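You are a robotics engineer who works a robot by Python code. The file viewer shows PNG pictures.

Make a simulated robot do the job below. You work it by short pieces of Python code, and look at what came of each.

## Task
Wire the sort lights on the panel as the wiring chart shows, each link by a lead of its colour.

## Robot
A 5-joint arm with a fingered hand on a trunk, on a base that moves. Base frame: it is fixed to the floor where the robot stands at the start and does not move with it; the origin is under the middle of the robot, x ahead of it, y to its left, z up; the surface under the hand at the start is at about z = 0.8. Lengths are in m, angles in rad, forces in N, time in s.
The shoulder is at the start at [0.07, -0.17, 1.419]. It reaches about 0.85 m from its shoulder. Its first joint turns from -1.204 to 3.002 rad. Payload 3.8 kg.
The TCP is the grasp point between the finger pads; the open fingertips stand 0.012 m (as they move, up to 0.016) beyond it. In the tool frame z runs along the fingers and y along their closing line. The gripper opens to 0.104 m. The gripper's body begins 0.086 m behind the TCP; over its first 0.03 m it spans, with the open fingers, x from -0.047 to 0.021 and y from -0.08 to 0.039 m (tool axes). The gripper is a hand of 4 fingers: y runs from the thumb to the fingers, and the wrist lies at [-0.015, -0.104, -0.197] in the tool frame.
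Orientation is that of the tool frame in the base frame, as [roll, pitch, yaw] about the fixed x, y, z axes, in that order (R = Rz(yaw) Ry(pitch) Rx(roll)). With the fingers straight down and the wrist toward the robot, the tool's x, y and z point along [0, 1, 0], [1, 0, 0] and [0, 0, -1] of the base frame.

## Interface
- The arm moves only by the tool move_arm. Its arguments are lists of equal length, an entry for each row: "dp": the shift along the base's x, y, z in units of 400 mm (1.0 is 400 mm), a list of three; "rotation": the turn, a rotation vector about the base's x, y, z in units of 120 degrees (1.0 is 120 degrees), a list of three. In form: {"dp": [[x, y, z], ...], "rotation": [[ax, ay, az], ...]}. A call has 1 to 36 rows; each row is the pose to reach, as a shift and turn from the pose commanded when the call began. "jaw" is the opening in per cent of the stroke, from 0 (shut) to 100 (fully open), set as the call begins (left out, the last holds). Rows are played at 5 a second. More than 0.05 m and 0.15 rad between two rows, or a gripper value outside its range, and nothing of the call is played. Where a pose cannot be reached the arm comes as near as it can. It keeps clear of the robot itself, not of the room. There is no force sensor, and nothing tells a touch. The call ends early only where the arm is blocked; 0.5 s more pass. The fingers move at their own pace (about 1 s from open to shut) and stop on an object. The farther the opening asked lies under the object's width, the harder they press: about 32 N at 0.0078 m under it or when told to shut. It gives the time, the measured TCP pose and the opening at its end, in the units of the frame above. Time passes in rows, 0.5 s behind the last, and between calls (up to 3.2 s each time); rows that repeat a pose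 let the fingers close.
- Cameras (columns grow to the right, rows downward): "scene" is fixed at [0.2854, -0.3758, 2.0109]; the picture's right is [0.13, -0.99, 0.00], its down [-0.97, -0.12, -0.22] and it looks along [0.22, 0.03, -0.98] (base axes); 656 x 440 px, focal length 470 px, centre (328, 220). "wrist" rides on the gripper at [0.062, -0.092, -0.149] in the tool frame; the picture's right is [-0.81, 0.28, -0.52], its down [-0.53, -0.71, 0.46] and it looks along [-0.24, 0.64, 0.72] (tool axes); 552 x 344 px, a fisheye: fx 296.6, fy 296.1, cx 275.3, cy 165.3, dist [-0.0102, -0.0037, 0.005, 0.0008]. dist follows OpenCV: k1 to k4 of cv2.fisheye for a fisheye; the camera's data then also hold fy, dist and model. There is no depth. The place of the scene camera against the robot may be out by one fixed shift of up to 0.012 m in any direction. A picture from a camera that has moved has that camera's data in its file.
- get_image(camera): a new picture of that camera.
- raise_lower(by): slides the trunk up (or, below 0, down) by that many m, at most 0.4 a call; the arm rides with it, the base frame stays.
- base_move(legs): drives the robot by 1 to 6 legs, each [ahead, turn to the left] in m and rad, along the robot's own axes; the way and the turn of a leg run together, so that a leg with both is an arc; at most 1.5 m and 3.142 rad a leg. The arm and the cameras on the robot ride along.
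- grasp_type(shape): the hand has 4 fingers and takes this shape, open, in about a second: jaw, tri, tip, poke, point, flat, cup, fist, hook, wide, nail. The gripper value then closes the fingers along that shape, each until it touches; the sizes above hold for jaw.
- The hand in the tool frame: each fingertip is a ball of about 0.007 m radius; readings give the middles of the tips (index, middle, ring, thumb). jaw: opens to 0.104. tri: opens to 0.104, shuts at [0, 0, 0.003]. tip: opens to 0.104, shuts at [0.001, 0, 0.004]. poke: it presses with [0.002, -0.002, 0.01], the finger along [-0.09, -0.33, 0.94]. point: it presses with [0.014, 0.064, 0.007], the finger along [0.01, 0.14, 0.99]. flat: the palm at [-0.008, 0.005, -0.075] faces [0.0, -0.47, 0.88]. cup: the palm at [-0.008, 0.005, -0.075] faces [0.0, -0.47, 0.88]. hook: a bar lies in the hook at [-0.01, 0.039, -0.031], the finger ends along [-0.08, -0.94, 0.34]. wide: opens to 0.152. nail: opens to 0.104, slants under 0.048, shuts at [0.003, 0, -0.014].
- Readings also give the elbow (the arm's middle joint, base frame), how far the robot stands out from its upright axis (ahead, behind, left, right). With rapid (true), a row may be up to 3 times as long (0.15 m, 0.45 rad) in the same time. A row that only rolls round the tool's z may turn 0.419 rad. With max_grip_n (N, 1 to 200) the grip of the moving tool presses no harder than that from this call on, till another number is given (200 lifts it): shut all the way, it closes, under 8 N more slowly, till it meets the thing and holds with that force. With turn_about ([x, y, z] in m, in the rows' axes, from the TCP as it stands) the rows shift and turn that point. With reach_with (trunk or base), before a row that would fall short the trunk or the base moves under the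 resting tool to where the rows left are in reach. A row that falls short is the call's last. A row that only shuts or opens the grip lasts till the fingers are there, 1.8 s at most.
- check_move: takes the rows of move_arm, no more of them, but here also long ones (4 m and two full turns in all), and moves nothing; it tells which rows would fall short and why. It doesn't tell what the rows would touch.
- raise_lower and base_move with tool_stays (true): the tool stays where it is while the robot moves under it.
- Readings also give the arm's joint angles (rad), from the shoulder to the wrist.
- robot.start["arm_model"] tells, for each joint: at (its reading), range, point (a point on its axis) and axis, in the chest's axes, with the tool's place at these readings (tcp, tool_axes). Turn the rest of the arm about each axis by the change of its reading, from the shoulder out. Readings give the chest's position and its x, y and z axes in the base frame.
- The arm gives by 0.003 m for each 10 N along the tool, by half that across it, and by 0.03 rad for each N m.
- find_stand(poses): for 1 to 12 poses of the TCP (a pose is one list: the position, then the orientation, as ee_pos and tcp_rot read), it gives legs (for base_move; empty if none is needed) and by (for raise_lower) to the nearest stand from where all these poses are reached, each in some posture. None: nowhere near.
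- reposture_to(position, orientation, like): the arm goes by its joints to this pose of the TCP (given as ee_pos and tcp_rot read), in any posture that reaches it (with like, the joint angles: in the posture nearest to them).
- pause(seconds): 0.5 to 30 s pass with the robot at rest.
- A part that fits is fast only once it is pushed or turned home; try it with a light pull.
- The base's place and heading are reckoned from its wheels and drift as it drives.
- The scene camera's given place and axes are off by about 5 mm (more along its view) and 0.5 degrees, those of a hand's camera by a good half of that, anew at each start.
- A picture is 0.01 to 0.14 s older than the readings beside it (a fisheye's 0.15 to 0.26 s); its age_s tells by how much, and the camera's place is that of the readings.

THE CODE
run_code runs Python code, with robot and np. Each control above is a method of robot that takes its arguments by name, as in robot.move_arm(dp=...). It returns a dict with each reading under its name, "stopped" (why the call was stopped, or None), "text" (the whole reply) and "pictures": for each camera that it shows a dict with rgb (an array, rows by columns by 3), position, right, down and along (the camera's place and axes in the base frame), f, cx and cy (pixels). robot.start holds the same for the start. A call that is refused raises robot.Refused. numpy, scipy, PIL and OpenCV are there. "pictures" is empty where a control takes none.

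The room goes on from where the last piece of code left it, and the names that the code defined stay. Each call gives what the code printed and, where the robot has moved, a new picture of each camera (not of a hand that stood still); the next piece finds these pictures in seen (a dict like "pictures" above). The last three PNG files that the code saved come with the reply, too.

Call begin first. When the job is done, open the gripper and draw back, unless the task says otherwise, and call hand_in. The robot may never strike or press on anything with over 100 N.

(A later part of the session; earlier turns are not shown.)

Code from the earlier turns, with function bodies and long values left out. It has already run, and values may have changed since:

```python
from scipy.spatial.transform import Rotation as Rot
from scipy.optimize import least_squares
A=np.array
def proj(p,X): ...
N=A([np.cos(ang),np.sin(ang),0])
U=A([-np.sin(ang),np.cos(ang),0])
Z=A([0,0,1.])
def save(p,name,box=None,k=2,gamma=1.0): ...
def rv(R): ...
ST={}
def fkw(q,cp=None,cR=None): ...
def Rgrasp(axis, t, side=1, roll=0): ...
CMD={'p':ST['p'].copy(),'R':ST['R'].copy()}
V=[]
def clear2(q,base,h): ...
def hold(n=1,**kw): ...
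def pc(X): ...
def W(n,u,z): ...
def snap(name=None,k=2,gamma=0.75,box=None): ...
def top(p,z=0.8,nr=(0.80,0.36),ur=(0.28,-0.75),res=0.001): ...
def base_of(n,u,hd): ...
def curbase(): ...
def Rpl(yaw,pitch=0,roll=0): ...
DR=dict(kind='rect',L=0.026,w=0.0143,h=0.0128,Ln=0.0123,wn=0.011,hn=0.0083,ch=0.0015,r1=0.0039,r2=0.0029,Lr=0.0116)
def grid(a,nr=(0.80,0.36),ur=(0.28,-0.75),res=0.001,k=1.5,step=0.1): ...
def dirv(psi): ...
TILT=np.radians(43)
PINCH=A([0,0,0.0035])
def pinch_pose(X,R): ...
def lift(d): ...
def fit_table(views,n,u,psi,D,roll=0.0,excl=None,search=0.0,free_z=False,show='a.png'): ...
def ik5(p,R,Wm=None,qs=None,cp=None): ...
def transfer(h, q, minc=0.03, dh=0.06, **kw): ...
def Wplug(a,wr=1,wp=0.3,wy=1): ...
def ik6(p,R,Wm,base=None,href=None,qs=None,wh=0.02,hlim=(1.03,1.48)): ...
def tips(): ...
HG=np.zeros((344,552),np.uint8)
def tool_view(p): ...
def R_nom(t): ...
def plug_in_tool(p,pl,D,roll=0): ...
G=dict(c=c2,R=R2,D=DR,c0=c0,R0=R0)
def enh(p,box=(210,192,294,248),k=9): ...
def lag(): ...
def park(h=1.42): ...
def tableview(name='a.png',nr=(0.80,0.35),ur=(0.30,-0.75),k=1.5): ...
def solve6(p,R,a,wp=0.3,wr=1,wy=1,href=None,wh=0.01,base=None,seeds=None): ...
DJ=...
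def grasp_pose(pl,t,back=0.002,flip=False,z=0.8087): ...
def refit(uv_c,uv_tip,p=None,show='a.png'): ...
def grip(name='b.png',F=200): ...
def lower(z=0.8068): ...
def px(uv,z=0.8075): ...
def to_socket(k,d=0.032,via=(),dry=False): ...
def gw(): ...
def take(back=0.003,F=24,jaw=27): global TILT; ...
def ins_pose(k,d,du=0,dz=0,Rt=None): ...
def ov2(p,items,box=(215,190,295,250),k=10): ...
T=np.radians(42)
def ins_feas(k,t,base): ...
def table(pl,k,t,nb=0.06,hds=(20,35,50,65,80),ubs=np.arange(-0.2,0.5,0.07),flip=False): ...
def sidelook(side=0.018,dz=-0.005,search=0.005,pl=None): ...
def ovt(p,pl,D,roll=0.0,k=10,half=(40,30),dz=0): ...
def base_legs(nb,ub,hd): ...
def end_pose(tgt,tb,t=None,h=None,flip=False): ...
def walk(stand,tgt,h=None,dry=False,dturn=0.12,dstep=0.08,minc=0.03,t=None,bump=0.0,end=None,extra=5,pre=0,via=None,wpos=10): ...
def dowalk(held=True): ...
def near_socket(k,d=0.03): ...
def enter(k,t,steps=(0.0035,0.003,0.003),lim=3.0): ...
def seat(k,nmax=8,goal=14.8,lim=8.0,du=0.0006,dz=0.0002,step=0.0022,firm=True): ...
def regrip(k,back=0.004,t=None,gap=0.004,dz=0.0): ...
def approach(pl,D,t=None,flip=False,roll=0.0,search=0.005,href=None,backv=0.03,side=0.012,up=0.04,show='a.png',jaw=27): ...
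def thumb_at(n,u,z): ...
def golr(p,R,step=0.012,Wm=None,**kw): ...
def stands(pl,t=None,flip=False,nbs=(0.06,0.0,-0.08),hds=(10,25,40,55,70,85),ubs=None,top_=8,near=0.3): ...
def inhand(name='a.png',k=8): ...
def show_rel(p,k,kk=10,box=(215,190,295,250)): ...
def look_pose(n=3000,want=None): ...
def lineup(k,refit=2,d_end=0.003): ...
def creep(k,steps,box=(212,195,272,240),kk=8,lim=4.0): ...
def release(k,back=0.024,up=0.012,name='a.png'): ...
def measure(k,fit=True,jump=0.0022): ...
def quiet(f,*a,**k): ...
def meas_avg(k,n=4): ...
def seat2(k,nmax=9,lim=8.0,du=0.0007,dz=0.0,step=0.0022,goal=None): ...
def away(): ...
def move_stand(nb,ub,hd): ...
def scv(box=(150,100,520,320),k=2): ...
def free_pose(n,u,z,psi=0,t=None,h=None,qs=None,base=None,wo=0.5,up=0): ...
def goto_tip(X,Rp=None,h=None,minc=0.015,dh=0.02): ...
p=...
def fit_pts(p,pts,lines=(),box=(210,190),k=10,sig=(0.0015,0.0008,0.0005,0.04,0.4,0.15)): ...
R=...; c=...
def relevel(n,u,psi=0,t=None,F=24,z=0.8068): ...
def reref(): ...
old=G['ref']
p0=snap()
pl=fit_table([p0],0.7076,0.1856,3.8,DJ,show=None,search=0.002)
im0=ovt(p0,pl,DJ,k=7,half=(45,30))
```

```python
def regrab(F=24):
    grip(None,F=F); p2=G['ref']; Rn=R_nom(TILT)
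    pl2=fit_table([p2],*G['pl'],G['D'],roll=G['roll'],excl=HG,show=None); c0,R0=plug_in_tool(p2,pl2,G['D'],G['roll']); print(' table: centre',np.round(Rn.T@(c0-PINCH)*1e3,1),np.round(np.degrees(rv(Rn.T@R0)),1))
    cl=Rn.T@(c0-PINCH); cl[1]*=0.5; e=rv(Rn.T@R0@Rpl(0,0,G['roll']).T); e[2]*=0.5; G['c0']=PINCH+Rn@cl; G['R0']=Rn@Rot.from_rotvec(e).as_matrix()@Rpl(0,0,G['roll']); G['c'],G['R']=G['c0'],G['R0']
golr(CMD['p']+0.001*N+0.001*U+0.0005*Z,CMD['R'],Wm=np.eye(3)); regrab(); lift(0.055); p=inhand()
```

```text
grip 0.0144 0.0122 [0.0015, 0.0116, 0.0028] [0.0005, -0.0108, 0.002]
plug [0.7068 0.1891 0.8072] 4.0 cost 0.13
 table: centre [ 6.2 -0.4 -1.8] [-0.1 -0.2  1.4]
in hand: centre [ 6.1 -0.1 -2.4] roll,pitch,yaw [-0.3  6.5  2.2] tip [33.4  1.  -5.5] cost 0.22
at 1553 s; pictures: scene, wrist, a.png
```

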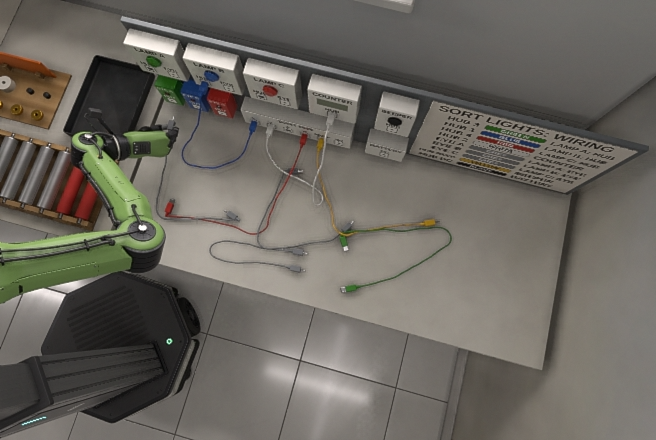

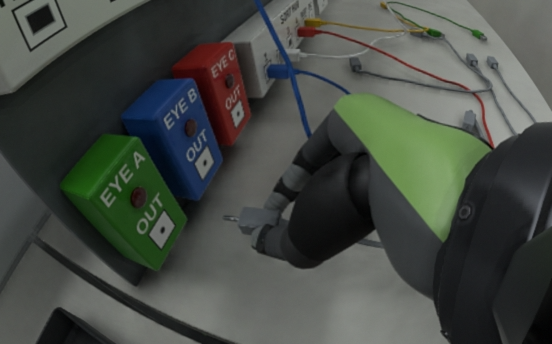

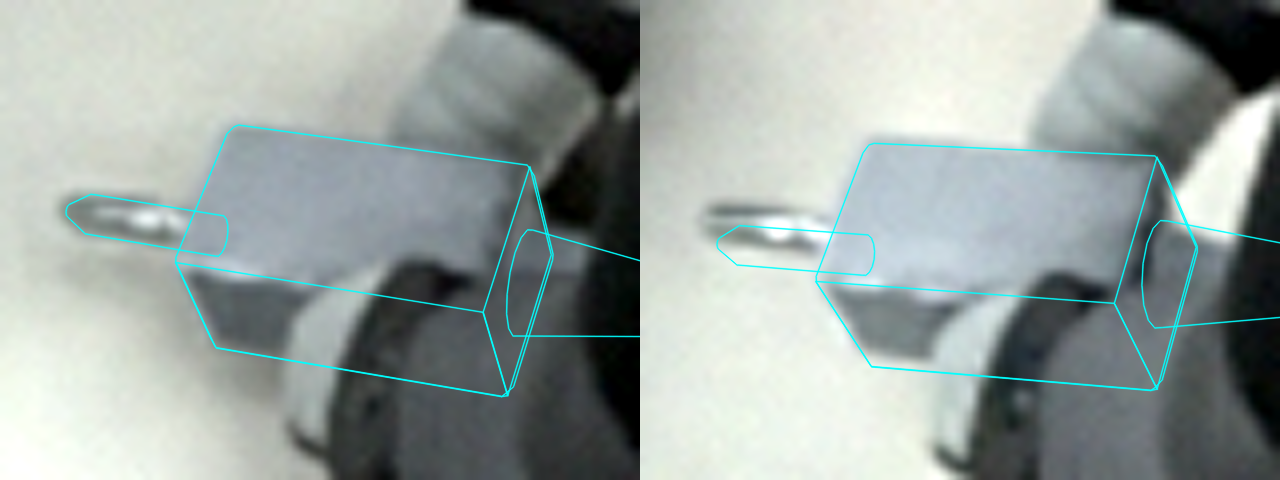

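```python
Rn=R_nom(TILT); G['c']=G['c0']+Rn@A([0,0.0007,0]); G['R']=G['R0']; ims=[ov2(p,[(G['c'],G['R'],DJ)],k=7)]
pi_,Ri=ins_pose('EC',-0.003); h,q,B,ep,er=ik6(pi_,Ri,Wplug(N,1,1,1),href=1.3,qs=ST['q'],wh=0.003,hlim=(1.03,1.485)); print(h,q,er)
ok=goto_tip(W(0.757,0.17,0.862),h=(h+ST['cp'][2])/2) and goto_tip(W(0.757,0.12,0.86),h=h)
ok=ok and golr(ins_pose('EC',0.021)[0],Ri,step=0.008,Wm=Wplug(N,1,1,1))
hold(1); p,t,e=measure('EC',fit=False); ims.append(ov2(p,[(G['c'],G['R'],DJ)],k=7)); save(np.hstack(ims),'a.png',k=1); print(gw())
```

```text
1.328421069712982 [-0.329   0.9575  1.3622 -1.1717  2.8205] [-0. -0. -0.]
h 1.291 [-0.28  0.92  1.7  -1.51  2.79] [2.7 0.2 0. ]
h 1.328 [-0.35  0.93  1.54 -1.3   2.86] [2.8 0.3 0. ]
 seen ['EB', 'EC'] shift [-0.5 -0.3 -0.3]
 tip to socket mm (n,u,z) [-19.    1.2   1. ] angles [-0.2 -0.2  0.2]
0.0095
at 1562 s; pictures: scene, wrist, a.png
```

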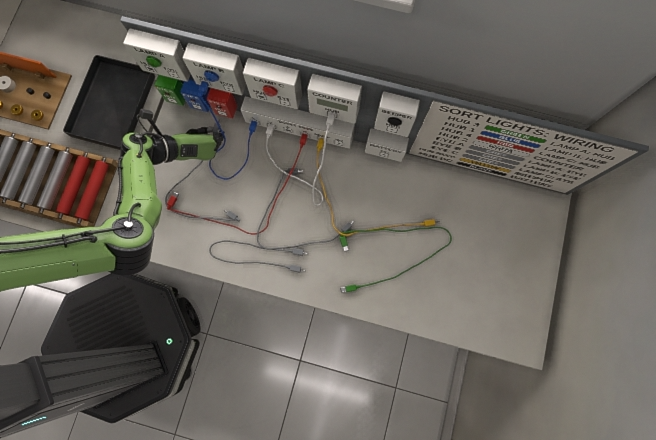

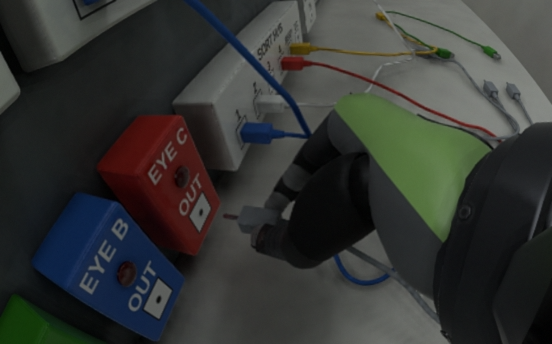

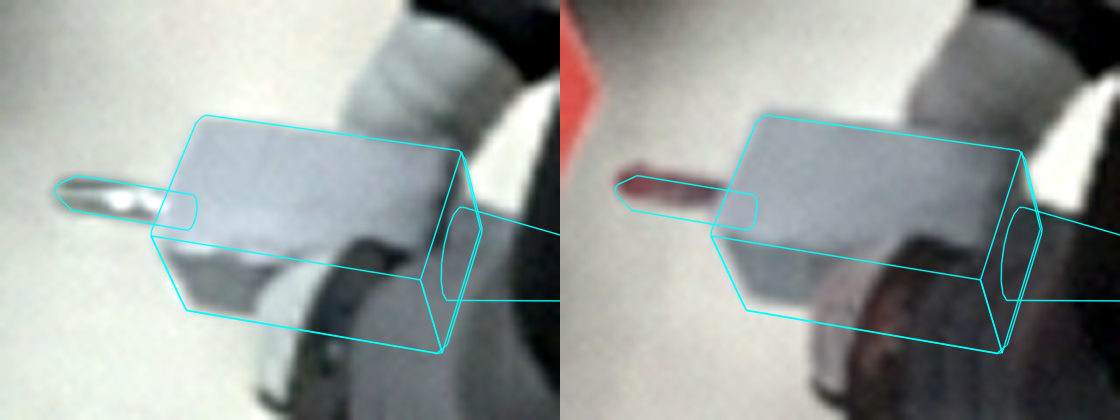

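```python
p,t,e=lineup('EC',refit=1)
```

```text
seen ['EB', 'EC'] shift [-0.5  0.  -0.4]
in hand: centre [ 6.6 -0.7 -1.5] roll,pitch,yaw [-0.1  0.7  2.2] tip [34.   0.3 -1.8] cost 0.16
 tip to socket mm (n,u,z) [-18.5   0.4   0.9] angles [-0.2  0.7  1.7]
 seen ['EB', 'EC'] shift [-0.1 -0.5  0.5]
 tip to socket mm (n,u,z) [-14.7  -0.1   0.4] angles [0.1 0.5 0.4]
 seen ['EB', 'EC'] shift [-0.9 -0.2 -0.1]
 tip to socket mm (n,u,z) [-2.6  1.  -1.1] angles [0.3 0.7 0.3]
 seen ['EB', 'EC'] shift [-0.9 -0.2 -0.1]
[0.8 1.4 0.1]
at 1565 s; pictures: scene, wrist, b.png, a.png
```

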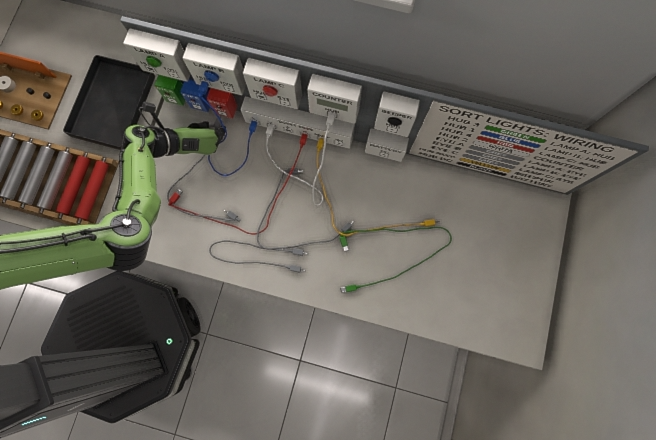

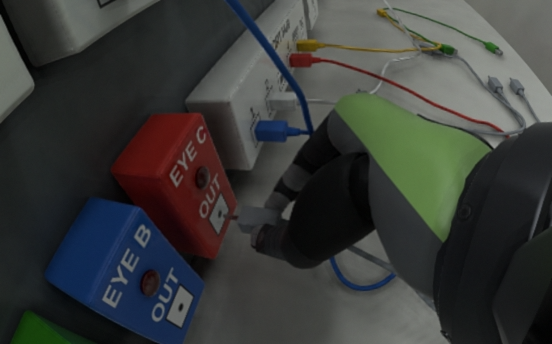

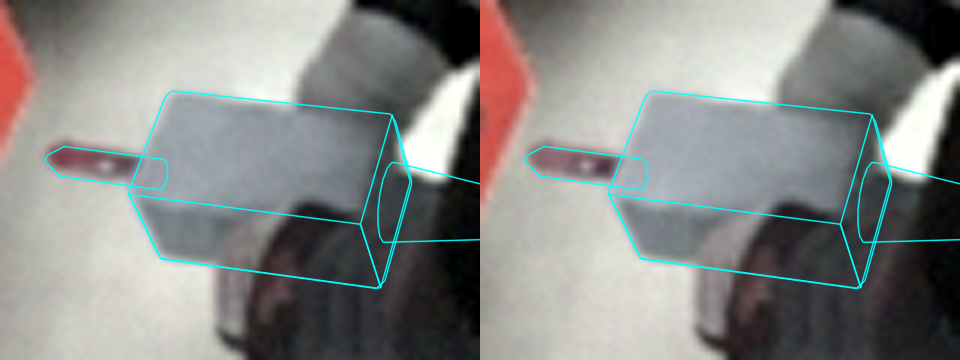

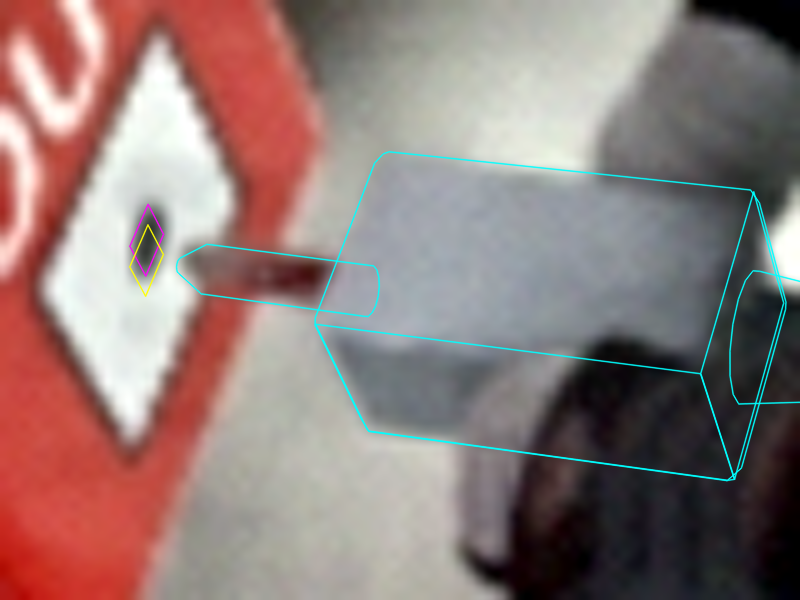

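```python
p=creep('EC',[(0.001,-0.0009,0.0007),0.0015,0.0015,0.0015,0.002,0.002],box=(206,195,266,240),kk=8,lim=3.5)
```

```text
[1.8 2.2 2.1] (array([-1.6,  0.8,  1.5]), array([0.2, 0.6, 0.5])) 0.0095
[1.6 0.9 2.1] (array([-0.2, -0.6,  1.5]), array([0.3, 0.6, 0.5])) 0.0095
[0.4 0.4 0.4] (array([ 0. , -1. , -0.2]), array([0.3, 0.6, 0.5])) 0.0095
[1.4 1.1 1. ] (array([ 2.5, -0.3,  0.3]), array([0.3, 0.8, 0.5])) 0.0095
[0.1 1.6 0.7] (array([ 3.2,  0.1, -0.1]), array([0.4, 0.9, 0.5])) 0.0082
[-0.1  0.7  0.7] (array([ 5. , -0.9,  0. ]), array([0.3, 0.9, 0.3])) 0.0071
at 1571 s; pictures: scene, wrist, a.png
```

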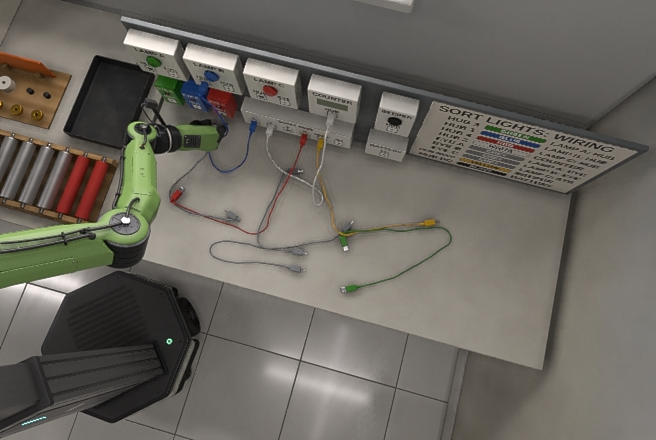

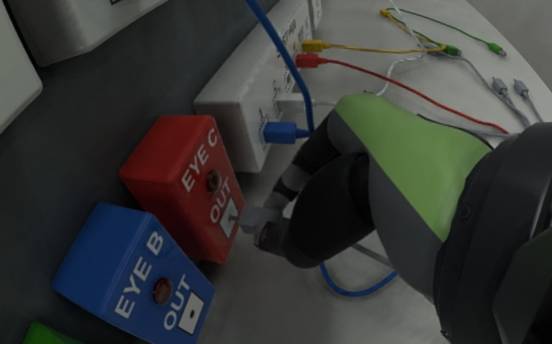

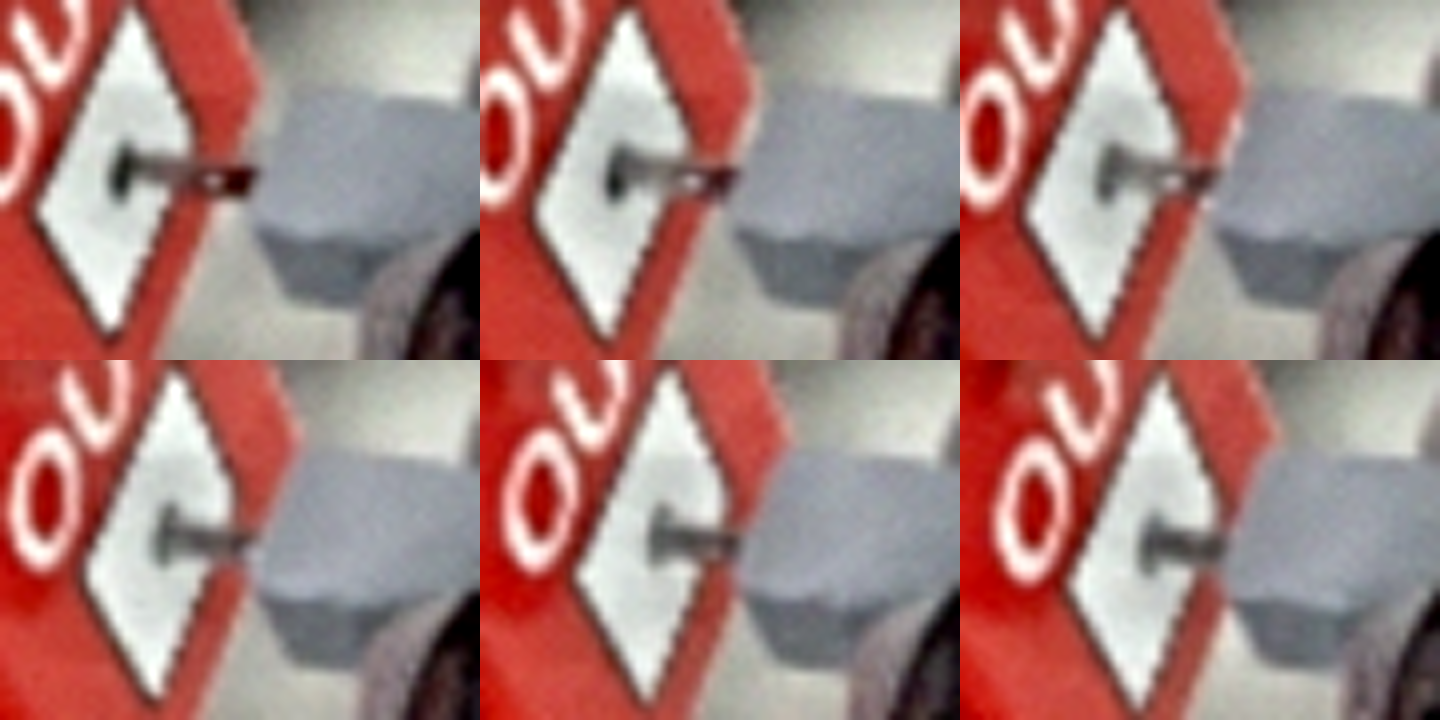

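```python
hold(2,jaw=0,max_grip_n=200); p=seat2('EC',nmax=9,lim=7.5,du=0.0005,goal=17.3)
```

```text
[ 0.2  0.3 -0.5] [ 7.5 -0.7 -1.2] 0.0071
[-1.5  0.4  0.9] [ 8.  -0.4  0.2] 0.0077
[-1.9  0.3  1.1] [9.8 0.  0.5] 0.0077
[-3.  -0.1  0.5] [11.  -0.  -0.1] 0.0077
[-3.9 -1.   0.4] [12.2 -0.4 -0.1] 0.0083
[-3.1  0.8  0.4] [15.2  2.  -0.3] 0.0083
[-6.1 -0.1  0.6] [14.4  1.4 -0.2] 0.0083
[-6.7 -0.5 -0.2] [16.   1.6 -0.8] 0.0069
[-7.9 -0.9  0.7] [17.   1.6  0.1] 0.0087
at 1577 s; pictures: scene, wrist, a.png
```

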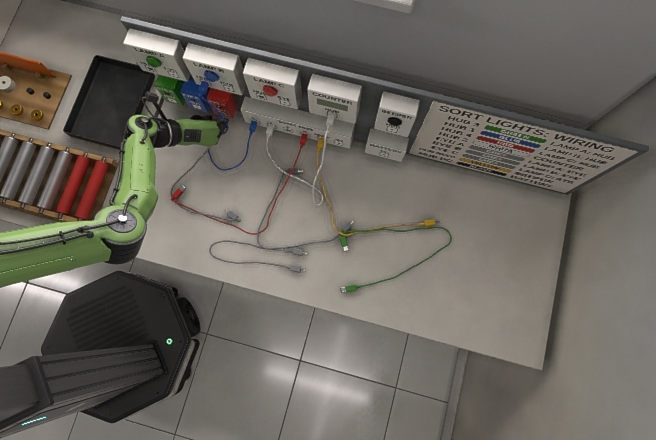

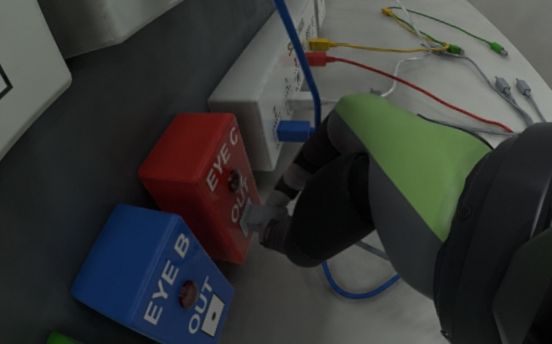

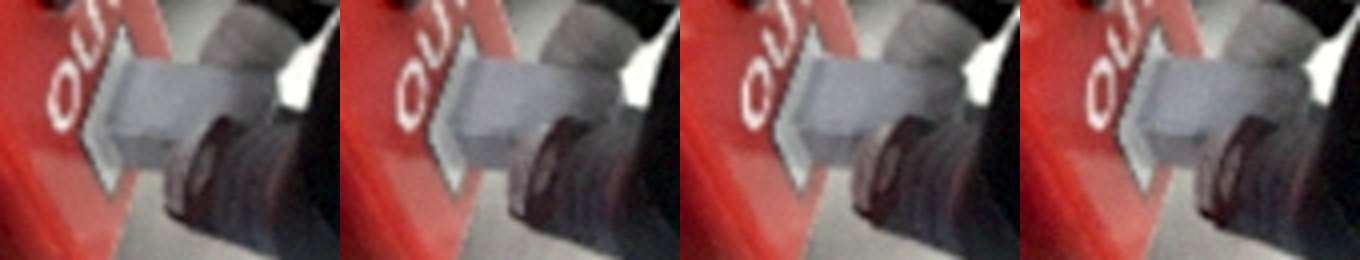

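```python
p,x=release('EC')
def exit_left(du=0.13,up=0.02):
    golr(CMD['p']+up*Z,CMD['R'],Wm=Wplug(N,0.3,0.3,0.3)); golr(CMD['p']+du*U-0.005*N,CMD['R'],step=0.012,Wm=Wplug(N,0.3,0.3,0.3)); golr(CMD['p']-0.07*N+0.02*Z,CMD['R'],Wm=Wplug(N,0.3,0.3,0.3))
exit_left(); away(); sc=tableview('c.png')
```

```text
unloaded [-1.5  1.   0.1]
 seen ['EB', 'H3'] shift [ 0.3  0.6 -0.3]
EC gap mm -0.1 off [ 0.3 -0.2] pitch,yaw [ 0.1 -0. ] cost 0.2
at 1596 s; pictures: scene, wrist, a.png, b.png, c.png
```

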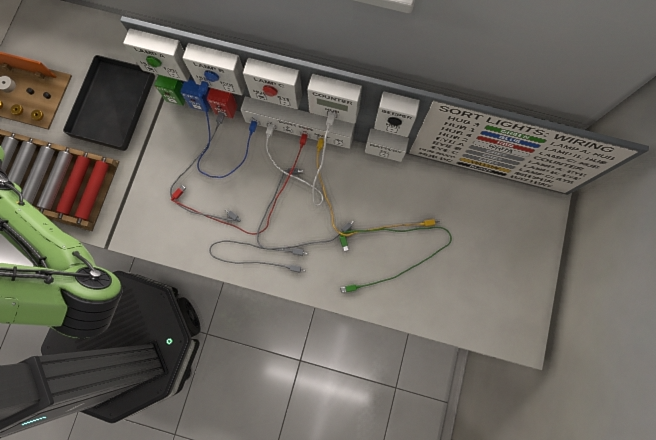

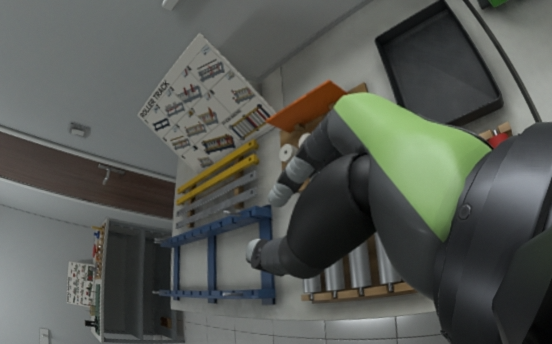

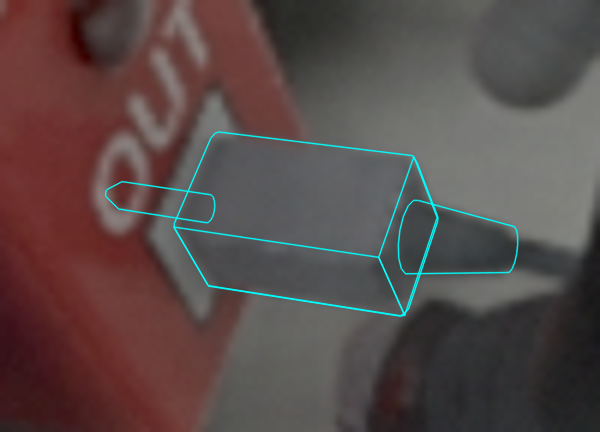

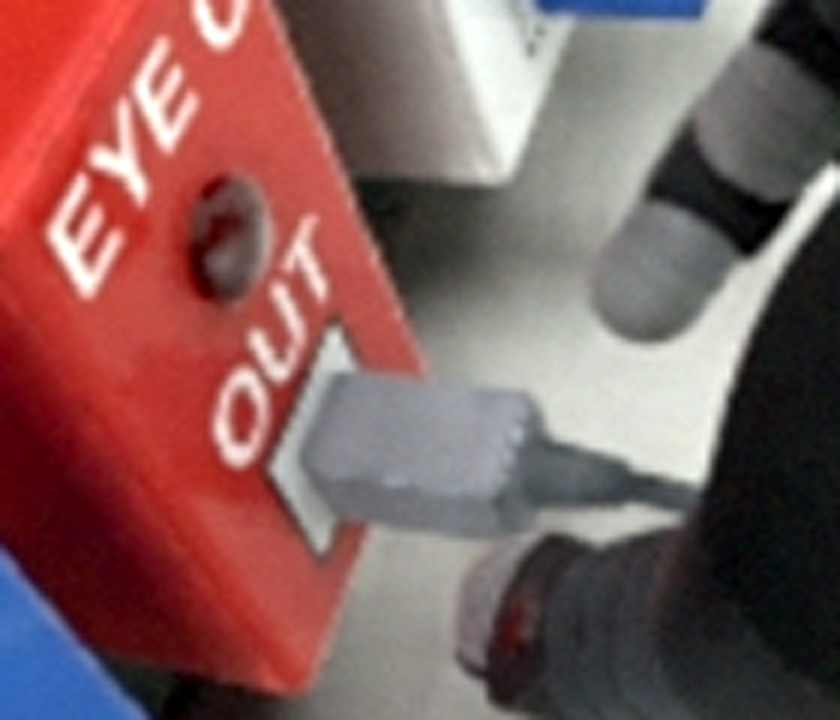

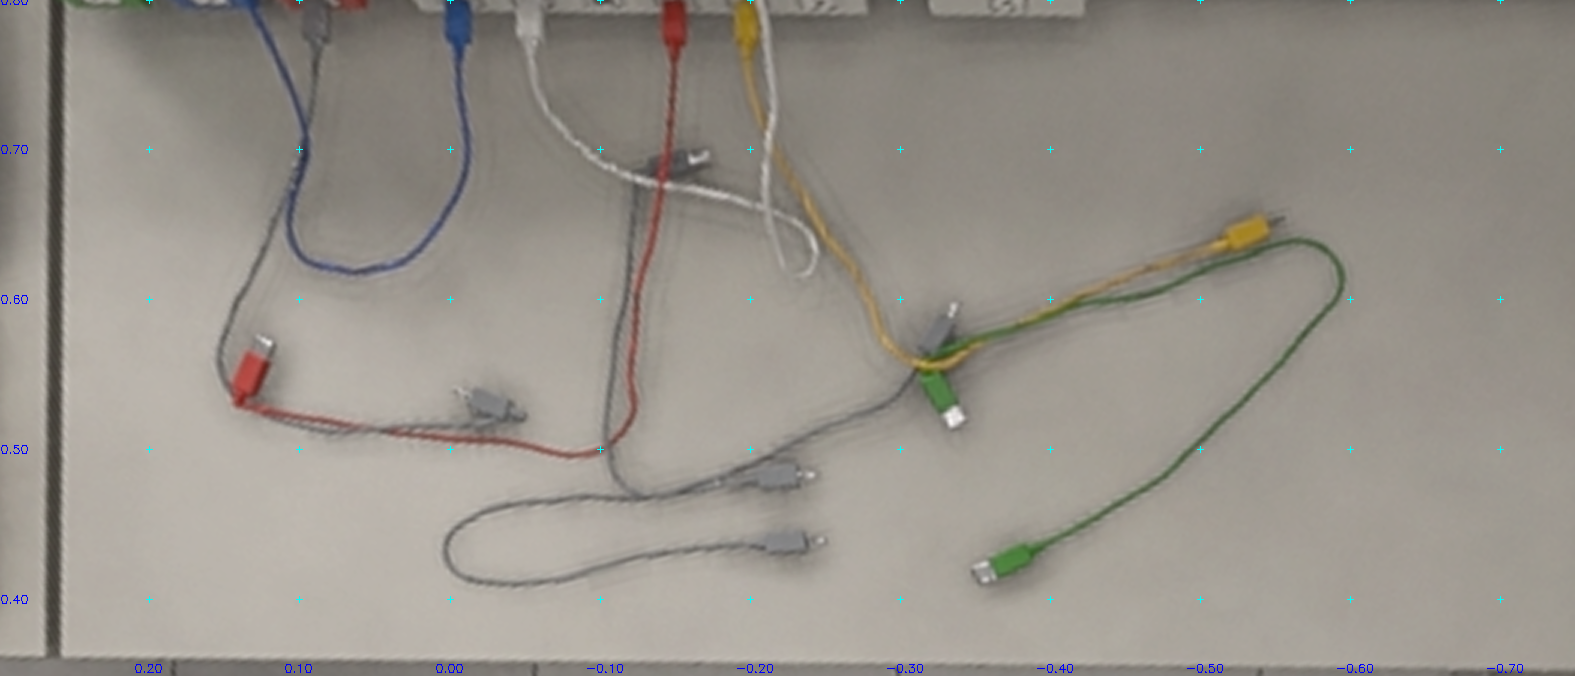

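```python
L=stands((0.645,-0.53,-72),nbs=(0.06,-0.02),hds=(-30,-15,0,15,30,45,60,80),top_=6,near=0.1)
L=stands((0.645,-0.53,-60),nbs=(0.06,-0.02),hds=(-30,-15,0,15,30,45,60,80),top_=4,near=0.1)
L=stands((0.645,-0.53,-72),flip=True,nbs=(0.06,-0.02),hds=(15,30,45,60,80),top_=6,near=0.1)
table(None,'BEEP',T,hds=(30,38,45),ubs=(-0.2,-0.12,-0.05))
```

```text
0 stands
4 stands
cost 0.88 nb 0.060 ub 0.070 hd 30.0 | h 1.229 q [0.33, 0.97, 0.5, -1.36, 2.81] s [-3.8, 1.5, 2.0] r [0.5, -0.6, 0.6]
cost 1.21 nb 0.060 ub 0.020 hd 30.0 | h 1.255 q [0.25, 0.89, 0.67, -1.49, 2.9] s [-3.2, 0.5, 1.9] r [0.7, -0.5, 0.4]
cost 1.73 nb 0.060 ub 0.120 hd 30.0 | h 1.175 q [0.42, 1.07, 0.37, -1.28, 2.67] s [-4.1, 2.6, 1.8] r [0.1, -0.6, 0.8]
cost 2.28 nb 0.060 ub 0.170 hd 30.0 | h 1.065 q [0.56, 1.24, 0.35, -1.32, 2.46] s [-4.0, 3.0, 0.8] r [-0.2, -0.6, 0.8]
33 stands
cost 0.58 nb 0.060 ub -0.480 hd 60.0 | h 1.364 q [-0.63, 0.88, 0.99, 0.57, 1.86] s [2.2, 0.3, -2.8] r [0.1, 0.7, 0.7]
cost 0.59 nb 0.060 ub -0.430 hd 60.0 | h 1.365 q [-0.63, 0.87, 0.81, 0.75, 1.85] s [2.4, -0.3, -3.0] r [0.2, 0.6, 0.7]
cost 0.66 nb -0.020 ub -0.480 hd 60.0 | h 1.292 q [-0.63, 1.08, 0.94, 0.63, 2.07] s [3.2, 0.3, -3.1] r [0.1, 0.7, 0.7]
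cost 0.66 nb 0.060 ub -0.280 hd 45.0 | h 1.264 q [-0.74, 1.15, 0.84, 0.95, 1.96] s [2.9, -1.2, -3.1] r [0.5, 0.5, 0.7]
cost 0.67 nb -0.020 ub -0.430 hd 60.0 | h 1.290 q [-0.63, 1.06, 0.76, 0.8, 2.05] s [3.2, -0.5, -3.0] r [0.3, 0.6, 0.8]
cost 0.68 nb 0.060 ub -0.330 hd 45.0 | h 1.278 q [-0.75, 1.14, 1.02, 0.77, 1.96] s [3.0, -0.5, -3.4] r [0.4, 0.6, 0.7]
30 -0.2 - | h 1.22 q [0.4, 0.78, 1.95, -1.96, 2.12] e [7, 0, 6]
30 -0.12 - | h 1.28 q [0.16, 0.91, 1.84, -1.78, 2.3] e [0, 0, 0]
30 -0.05 - | h 1.39 q [-0.06, 0.93, 1.59, -1.4, 2.48] e [0, 0, 0]
38 -0.2 - | h 1.28 q [0.12, 0.93, 1.91, -1.93, 2.42] e [0, 0, 0]
38 -0.12 - | h 1.41 q [-0.17, 0.95, 1.64, -1.49, 2.65] e [0, 0, 0]
38 -0.05 - | h 1.46 q [-0.26, 0.96, 1.42, -1.21, 2.73] e [0, 0, 0]
45 -0.2 - | h 1.40 q [-0.18, 0.93, 1.71, -1.65, 2.73] e [0, 0, 0]
45 -0.12 - | h 1.47 q [-0.33, 0.95, 1.47, -1.33, 2.85] e [0, 0, 0]
45 -0.05 - | h 1.48 q [-0.45, 1.02, 1.36, -1.17, 2.95] e [-3, -1, 0]
at 1596 s; pictures: none, as the robot has not moved
```

```python
def table2(items,nb,hds,ubs):
    for hd in hds:
        for ub in ubs:
            b=base_of(nb,ub,np.radians(hd)); out=[]
            for pl in items:
                p,R,a=grasp_pose(pl,T); s=solve6(p,R,a,base=b,wp=1,seeds=[A([-0.4,1.06,1.7,-1.0,2.4]),A([-0.8,1.3,1.2,0.9,1.9]),A([0.2,0.9,0.8,-1.3,2.7])],href=1.27,wh=0.004)
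                out.append('-' if s is None else f"h {s[1]:.2f} q {np.round(s[2],2).tolist()} e {np.round(s[3]).astype(int).tolist()} c {np.round(clear2(s[2],b,s[1])[1:3],2).tolist()}")
            print(hd,round(ub,2),' | '.join(out))
table2([(0.645,-0.53,108),(0.69,-0.48,150)],0.06,(45,52,60),(-0.48,-0.42,-0.35))
```

```text
45 -0.48 h 1.25 q [-0.72, 1.23, 1.51, 0.27, 2.05] e [0, 0, 0] c [0.06, -0.01] | h 1.03 q [-0.67, 1.86, 1.25, 1.06, 2.2] e [0, 2, -2] c [-0.03, 0.08]
45 -0.42 h 1.27 q [-0.74, 1.18, 1.32, 0.48, 2.0] e [0, 0, 0] c [0.06, 0.04] | h 1.04 q [-0.73, 1.79, 1.08, 1.25, 2.12] e [0, 0, 0] c [-0.04, 0.13]
45 -0.35 h 1.28 q [-0.74, 1.15, 1.08, 0.72, 1.97] e [0, 0, 0] c [0.06, 0.11] | h 1.05 q [-0.79, 1.73, 0.87, 1.45, 2.03] e [0, 0, 0] c [-0.04, 0.17]
52 -0.48 h 1.31 q [-0.7, 1.05, 1.29, 0.4, 1.95] e [0, 0, 0] c [0.06, 0.02] | h 1.09 q [-0.76, 1.69, 1.11, 1.12, 2.09] e [0, 0, 0] c [-0.04, 0.1]
52 -0.42 h 1.32 q [-0.71, 1.02, 1.09, 0.61, 1.92] e [0, 0, 0] c [0.06, 0.08] | h 1.11 q [-0.81, 1.62, 0.96, 1.27, 2.01] e [0, 0, 0] c [-0.04, 0.15]
52 -0.35 h 1.31 q [-0.71, 1.01, 0.84, 0.85, 1.91] e [0, 0, 0] c [0.06, 0.11] | h 1.10 q [-0.85, 1.57, 0.75, 1.49, 1.94] e [0, 0, 0] c [-0.04, 0.17]
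60 -0.48 h 1.36 q [-0.63, 0.88, 0.98, 0.59, 1.86] e [0, 0, 0] c [0.06, 0.08] | h 1.15 q [-0.82, 1.5, 0.97, 1.17, 1.99] e [0, 0, 0] c [-0.04, 0.13]
60 -0.42 h 1.36 q [-0.63, 0.87, 0.77, 0.8, 1.86] e [0, 0, 0] c [0.06, 0.11] | h 1.15 q [-0.86, 1.45, 0.8, 1.34, 1.92] e [0, 0, 0] c [-0.04, 0.17]
60 -0.35 h 1.34 q [-0.63, 0.89, 0.51, 1.06, 1.87] e [0, 0, 0] c [0.06, 0.11] | h 1.12 q [-0.88, 1.42, 0.56, 1.59, 1.88] e [0, 0, 0] c [-0.04, 0.17]
at 1596 s; pictures: none, as the robot has not moved
```

```python
table2([(0.65,-0.55,-45),(0.66,-0.517,-30),(0.66,-0.517,-15)],0.06,(15,22,30),(-0.05,0.02,0.09))
```

```text
15 -0.05 - | - | h 1.16 q [-0.01, 0.93, 1.67, -1.5, 2.44] e [0, 0, 0] c [0.1, 0.28]
15 0.02 - | h 1.13 q [0.15, 0.95, 1.45, -1.59, 2.46] e [0, 0, 0] c [0.09, 0.29] | h 1.21 q [-0.02, 0.93, 1.37, -1.19, 2.45] e [0, 0, 0] c [0.1, 0.28]
15 0.09 h 1.03 q [0.46, 1.07, 1.15, -1.67, 2.33] e [0, 0, 0] c [0.08, 0.27] | h 1.17 q [0.19, 0.95, 1.14, -1.3, 2.44] e [0, 0, 0] c [0.09, 0.29] | h 1.24 q [0.07, 0.92, 1.01, -0.9, 2.37] e [0, 0, 0] c [0.1, 0.28]
22 -0.05 h 1.17 q [0.11, 0.92, 1.37, -1.79, 2.73] e [0, 0, 0] c [0.08, 0.27] | h 1.19 q [-0.03, 0.92, 1.51, -1.64, 2.69] e [0, 0, 0] c [0.09, 0.29] | h 1.23 q [-0.21, 0.96, 1.51, -1.32, 2.68] e [0, 0, 0] c [0.1, 0.28]
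22 0.02 h 1.21 q [0.14, 0.93, 1.06, -1.5, 2.71] e [0, 0, 0] c [0.08, 0.27] | h 1.24 q [-0.03, 0.92, 1.21, -1.34, 2.68] e [0, 0, 0] c [0.09, 0.29] | h 1.27 q [-0.18, 0.95, 1.21, -1.03, 2.65] e [0, 0, 0] c [0.1, 0.28]
22 0.09 h 1.20 q [0.25, 0.98, 0.76, -1.26, 2.61] e [0, 0, 0] c [0.08, 0.27] | h 1.25 q [0.07, 0.94, 0.88, -1.06, 2.6] e [0, 0, 0] c [0.09, 0.29] | h 1.28 q [-0.04, 0.94, 0.82, -0.73, 2.54] e [0, 0, 0] c [0.1, 0.28]
30 -0.05 h 1.29 q [0.01, 0.85, 1.0, -1.46, 2.92] e [0, 0, 0] c [0.08, 0.27] | h 1.29 q [-0.17, 0.88, 1.24, -1.39, 2.89] e [0, 0, 0] c [0.09, 0.29] | h 1.29 q [-0.37, 0.95, 1.32, -1.15, 2.89] e [0, 0, 0] c [0.1, 0.28]
30 0.02 h 1.29 q [0.1, 0.89, 0.67, -1.2, 2.84] e [0, 0, 0] c [0.08, 0.27] | h 1.31 q [-0.11, 0.89, 0.92, -1.11, 2.84] e [0, 0, 0] c [0.09, 0.29] | h 1.31 q [-0.31, 0.95, 1.01, -0.88, 2.84] e [0, 0, 0] c [0.1, 0.28]
30 0.09 h 1.26 q [0.27, 0.98, 0.34, -0.96, 2.68] e [0, 0, 0] c [0.08, 0.27] | h 1.30 q [0.04, 0.92, 0.53, -0.81, 2.71] e [0, 0, 0] c [0.09, 0.29] | h 1.32 q [-0.11, 0.93, 0.56, -0.54, 2.67] e [0, 0, 0] c [0.1, 0.28]
at 1596 s; pictures: none, as the robot has not moved
```

```python
ok=move_stand(0.06,-0.04,24)
if ok:
    pl=approach((0.650,-0.535,-42),DJ,search=0.0,backv=0.045,side=0.0,up=0.05,show=None); p=V[-1]
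    nr,ur=(0.70,0.58),(-0.47,-0.61); save(grid(top(p,z=0.806,nr=nr,ur=ur),nr=nr,ur=ur,k=6,step=0.02),'b.png',k=1)
    pl=fit_table([p],0.645,-0.531,-72,DJ,search=0.004,show=None); save(ovt(p,pl,DJ,k=6,half=(50,40)),'a.png',k=1); G['pl']=pl
```

```text
loc ['LBe', 'LCh', 'LCe', 'BEEP'] shift mm [ 2.  12.9  0.4] yaw deg 0.44 rms 0.06 sig [0.6 0.7 0.5 2.1]
loc ['LBe', 'LCh', 'LCe', 'BEEP'] shift mm [ 0.  -0.   0.4] yaw deg 0.01 rms 0.06 sig [0.6 0.7 0.5 2.1]
stand [ 0.053 -0.042  1.47 ] 21.8
h 1.162 [ 0.11  0.93  1.41 -1.78  2.7 ] err deg [-0. -0. -0.]
plug [ 0.6465 -0.5274  0.8072] -68.0 cost 0.11
plug [ 0.6465 -0.5275  0.8072] -68.0 cost 0.12
at 1618 s; pictures: scene, wrist, b.png, a.png
```

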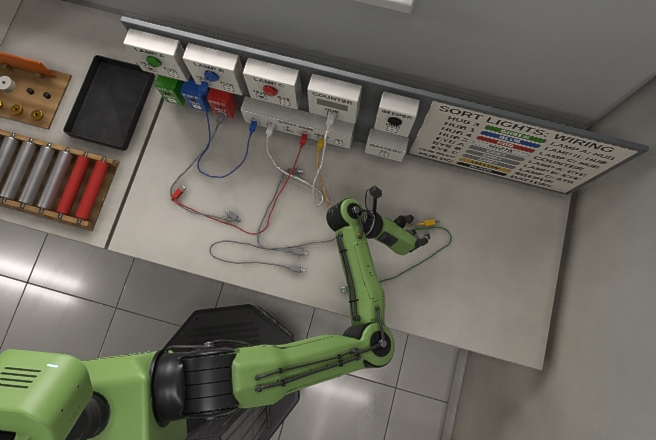

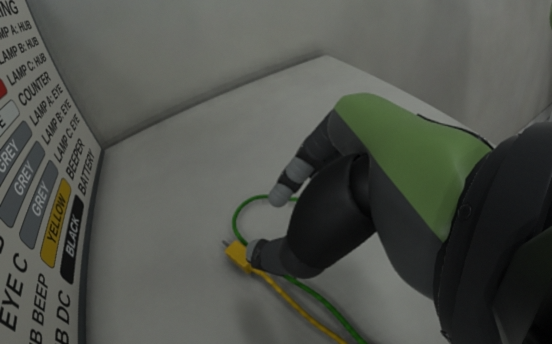

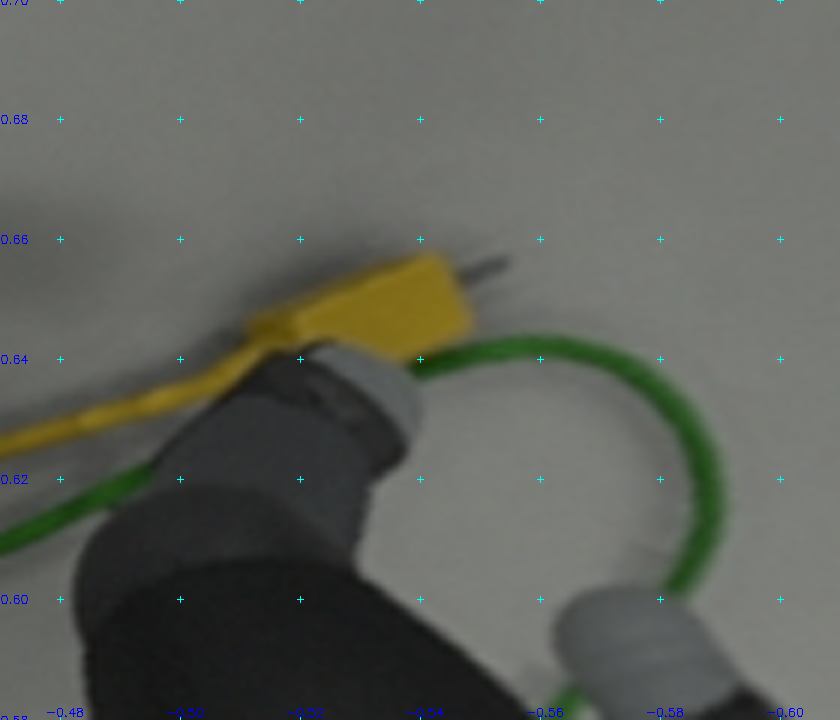

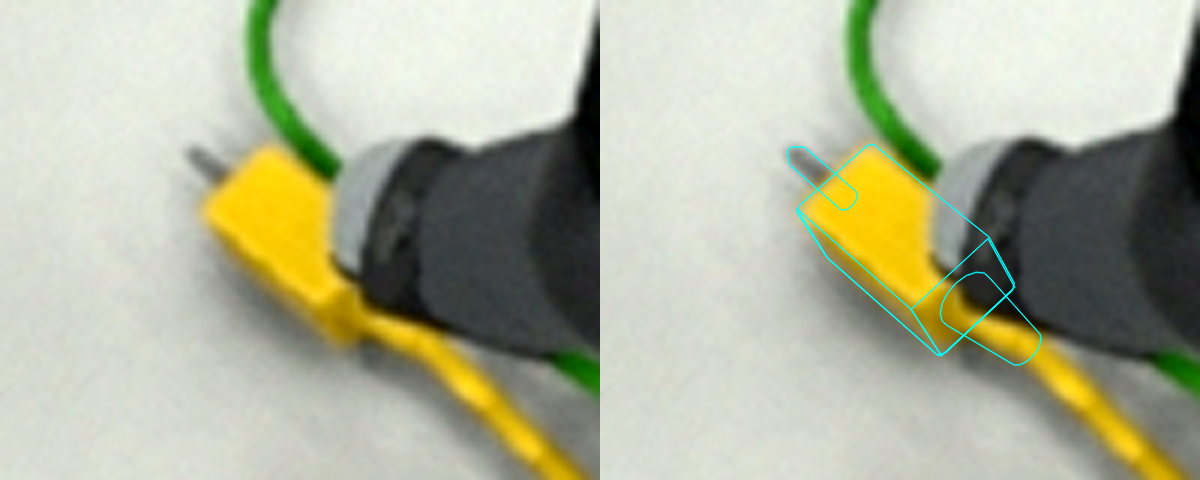

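```python
hold(4,jaw=55); av=dirv(np.radians(-40)); Rg=Rgrasp(av,T); ft=A(ST['r']['fingertips']); Wm=Wplug(av,1,0.6,0.5)
def idx_at(n,u,z): return W(n,u,z)-Rg@ft[0]
golr(idx_at(0.649,-0.5555,0.845),Rg,Wm=Wm); golr(idx_at(0.649,-0.5555,0.82),Rg,Wm=Wm); e1=pc(tips())[0]-[0.649,-0.5555,0.82]; golr(idx_at(0.649,-0.5555,0.817),Rg,Wm=Wm); e2=pc(tips())[0]-[0.649,-0.5555,0.817]; e=(e1+e2)/2*0.7; print(np.round(e*1e3,1))
golr(idx_at(0.649-e[0],-0.5555-e[1],0.809-e[2]),Rg,step=0.003,Wm=Wm); hold(1); p0=snap(); print(np.round(pc(tips())[[0,3]],4))
for an in (-68,-58,-48,-38,-30):
    golr(idx_at(0.637+0.0485*np.cos(np.radians(an))-e[0],-0.504+0.0485*np.sin(np.radians(an))-e[1],0.809-e[2]),Rg,step=0.004,Wm=Wm)
    if an==-48: p1=snap()
hold(1); p2=snap(); golr(CMD['p']+0.035*Z,Rg,Wm=Wm); golr(CMD['p']-0.045*av+0.01*Z,Rg,Wm=Wm,jaw=27); hold(2); p=snap()
save(np.hstack([enh(q,box=(190,130,320,290),k=3) for q in (p0,p1,p2,p)]),'a.png',k=1)
```

```text
[ 0.9 -0.5 -1.1]
[[ 0.6491 -0.5564  0.8088]
 [ 0.692  -0.5004  0.8118]]
at 1632 s; pictures: scene, wrist, a.png
```

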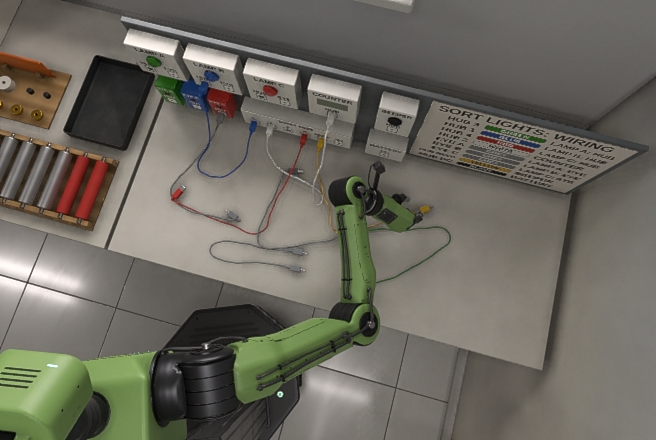

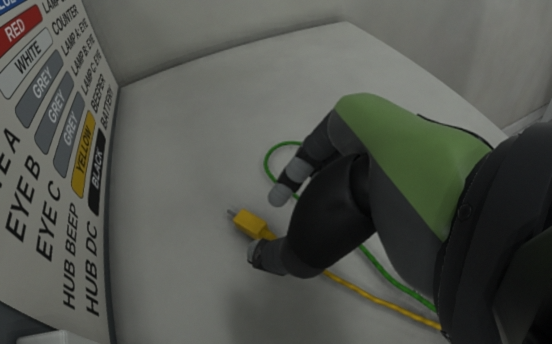

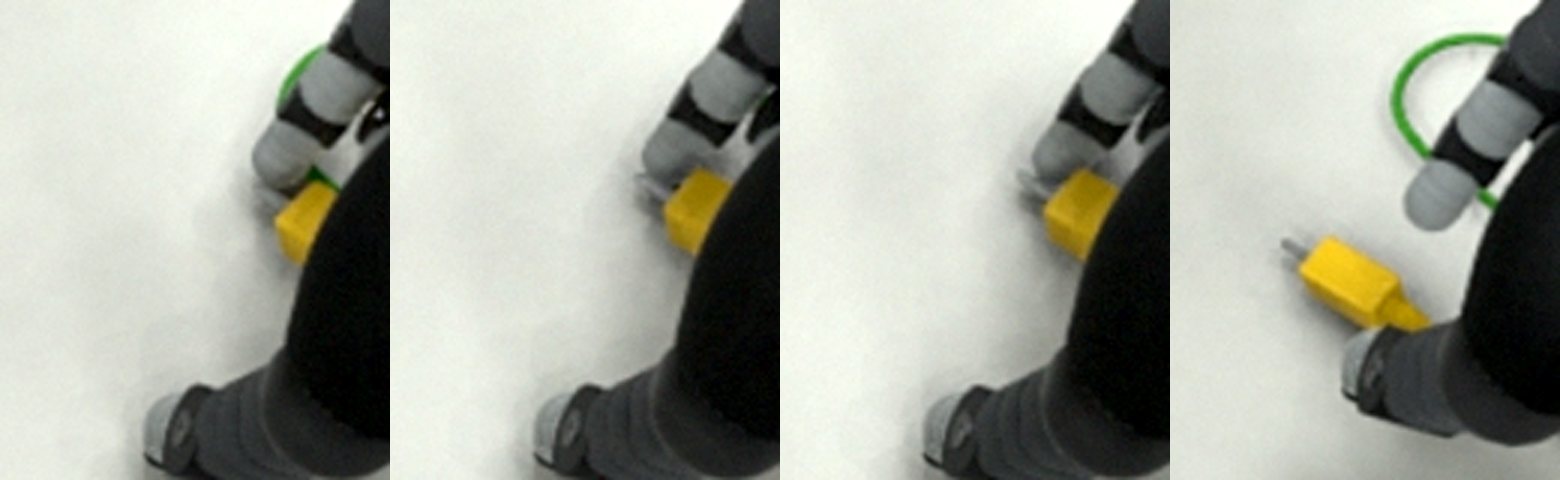

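```python
pl=refit((250,224),(228,211),p,show=None); save(ovt(p,pl,DJ,k=6,half=(50,40)),'a.png',k=1)
for t_ in (38,42,46):
  for dpsi in (0,4):
    pg,Rg,a=grasp_pose((pl[0],pl[1],pl[2]+dpsi),np.radians(t_),back=0.004); s_=solve6(pg,Rg,a,href=1.2,wp=1,seeds=[ST['q']]); print(t_,dpsi,None if s_ is None else (round(s_[1],3),np.round(s_[2],2),np.round(s_[3],1),np.round(clear2(s_[2],curbase(),s_[1]),3)))
```

```text
plug [ 0.6775 -0.5055  0.8072] -58.2 cost 0.08
38 0 (np.float64(1.132), array([ 0.43,  0.85,  1.24, -1.96,  2.67]), array([7.5, 3.1, 3.4]), array([0.   , 0.052, 0.321, 0.59 ]))
38 4 (np.float64(1.124), array([ 0.4 ,  0.87,  1.3 , -1.96,  2.63]), array([6.1, 2.2, 3. ]), array([0.   , 0.054, 0.318, 0.586]))
42 0 (np.float64(1.124), array([ 0.39,  0.86,  1.3 , -1.96,  2.72]), array([8.5, 3.9, 4.3]), array([0.   , 0.052, 0.321, 0.584]))
42 4 (np.float64(1.114), array([ 0.36,  0.89,  1.36, -1.96,  2.68]), array([7. , 2.9, 3.9]), array([0.   , 0.054, 0.317, 0.579]))
46 0 (np.float64(1.114), array([ 0.36,  0.88,  1.37, -1.96,  2.76]), array([9.4, 4.8, 5.4]), array([0.   , 0.052, 0.32 , 0.577]))
46 4 (np.float64(1.103), array([ 0.32,  0.91,  1.43, -1.96,  2.72]), array([7.8, 3.6, 4.9]), array([0.   , 0.055, 0.316, 0.573]))
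at 1632 s; pictures: a.png
```

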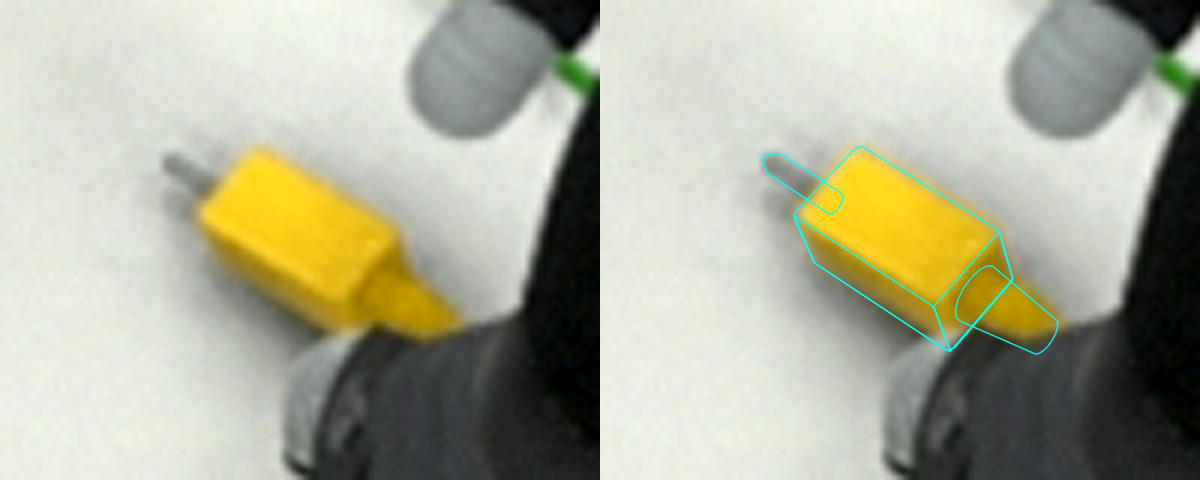

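```python
PLY=pl; c=pc(ST['cp'])[0]; table2([PLY],c[0],(26,29,32,35),(c[1],))
```

```text
26 -0.04 h 1.13 q [0.33, 0.91, 1.23, -1.96, 2.78] e [4, 2, 2] c [0.05, 0.32]
29 -0.04 h 1.14 q [0.29, 0.94, 1.16, -1.96, 2.82] e [0, 0, 0] c [0.04, 0.32]
32 -0.04 h 1.21 q [0.24, 0.89, 0.97, -1.79, 2.91] e [0, 0, 0] c [0.04, 0.32]
35 -0.04 h 1.25 q [0.24, 0.86, 0.78, -1.63, 2.95] e [0, 0, 0] c [0.04, 0.32]
at 1632 s; pictures: none, as the robot has not moved
```

```python
golr(CMD['p']-0.03*N+0.03*Z,CMD['R'],Wm=np.eye(3)); ok=move_stand(c[0],c[1],31)
if ok: pl=approach(PLY,DJ,search=0.002,backv=0.03,side=0.008); print(pl)
if ok and pl is not None and np.hypot(pl[0]-PLY[0],pl[1]-PLY[1])<0.006 and abs(pl[2]-PLY[2])<5:
    ok=take(back=0.004,F=24,jaw=26); print(ok)
    if ok: p=inhand('c.png')
```

```text
loc ['LAh', 'LAe', 'LBe', 'LCh', 'LCe', 'BEEP', 'H3'] shift mm [-0.5 -0.2  0.9] yaw deg 0.08 rms 0.09 sig [0.5 0.6 0.5 1.4]
loc ['LAh', 'LAe', 'LBe', 'LCh', 'LCe', 'BEEP', 'H3'] shift mm [-0.   0.   0.9] yaw deg 0.0 rms 0.09 sig [0.5 0.6 0.5 1.4]
stand [ 0.054 -0.04   1.466] 30.8
h 1.186 [ 0.25  0.91  1.04 -1.85  2.88] err deg [-0. -0. -0.]
plug [ 0.6765 -0.5063  0.8072] -58.9 cost 0.1
(np.float64(0.676452783712327), np.float64(-0.5063370450555493), np.float64(-58.869634880151175))
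down: off mm [-0.4  0.4  3. ] deg [0.1 0.1 0. ] tips z [0.8095 0.8108]
grip 0.0097 0.0077 [0.0009, 0.0115, 0.0037] [0.0008, -0.0131, 0.0035]
plug [ 0.6774 -0.5061  0.8072] -57.9 cost 0.17
 table: centre [ 5.   0.7 -1.6] [-0.2 -0.   0.8]
 lifted 0.0088
True
in hand: centre [ 5.1  1.1 -2.3] roll,pitch,yaw [-0.9  3.   3. ] tip [32.5  2.5 -3.8] cost 0.2
at 1661 s; pictures: scene, wrist, a.png, b.png, c.png
```

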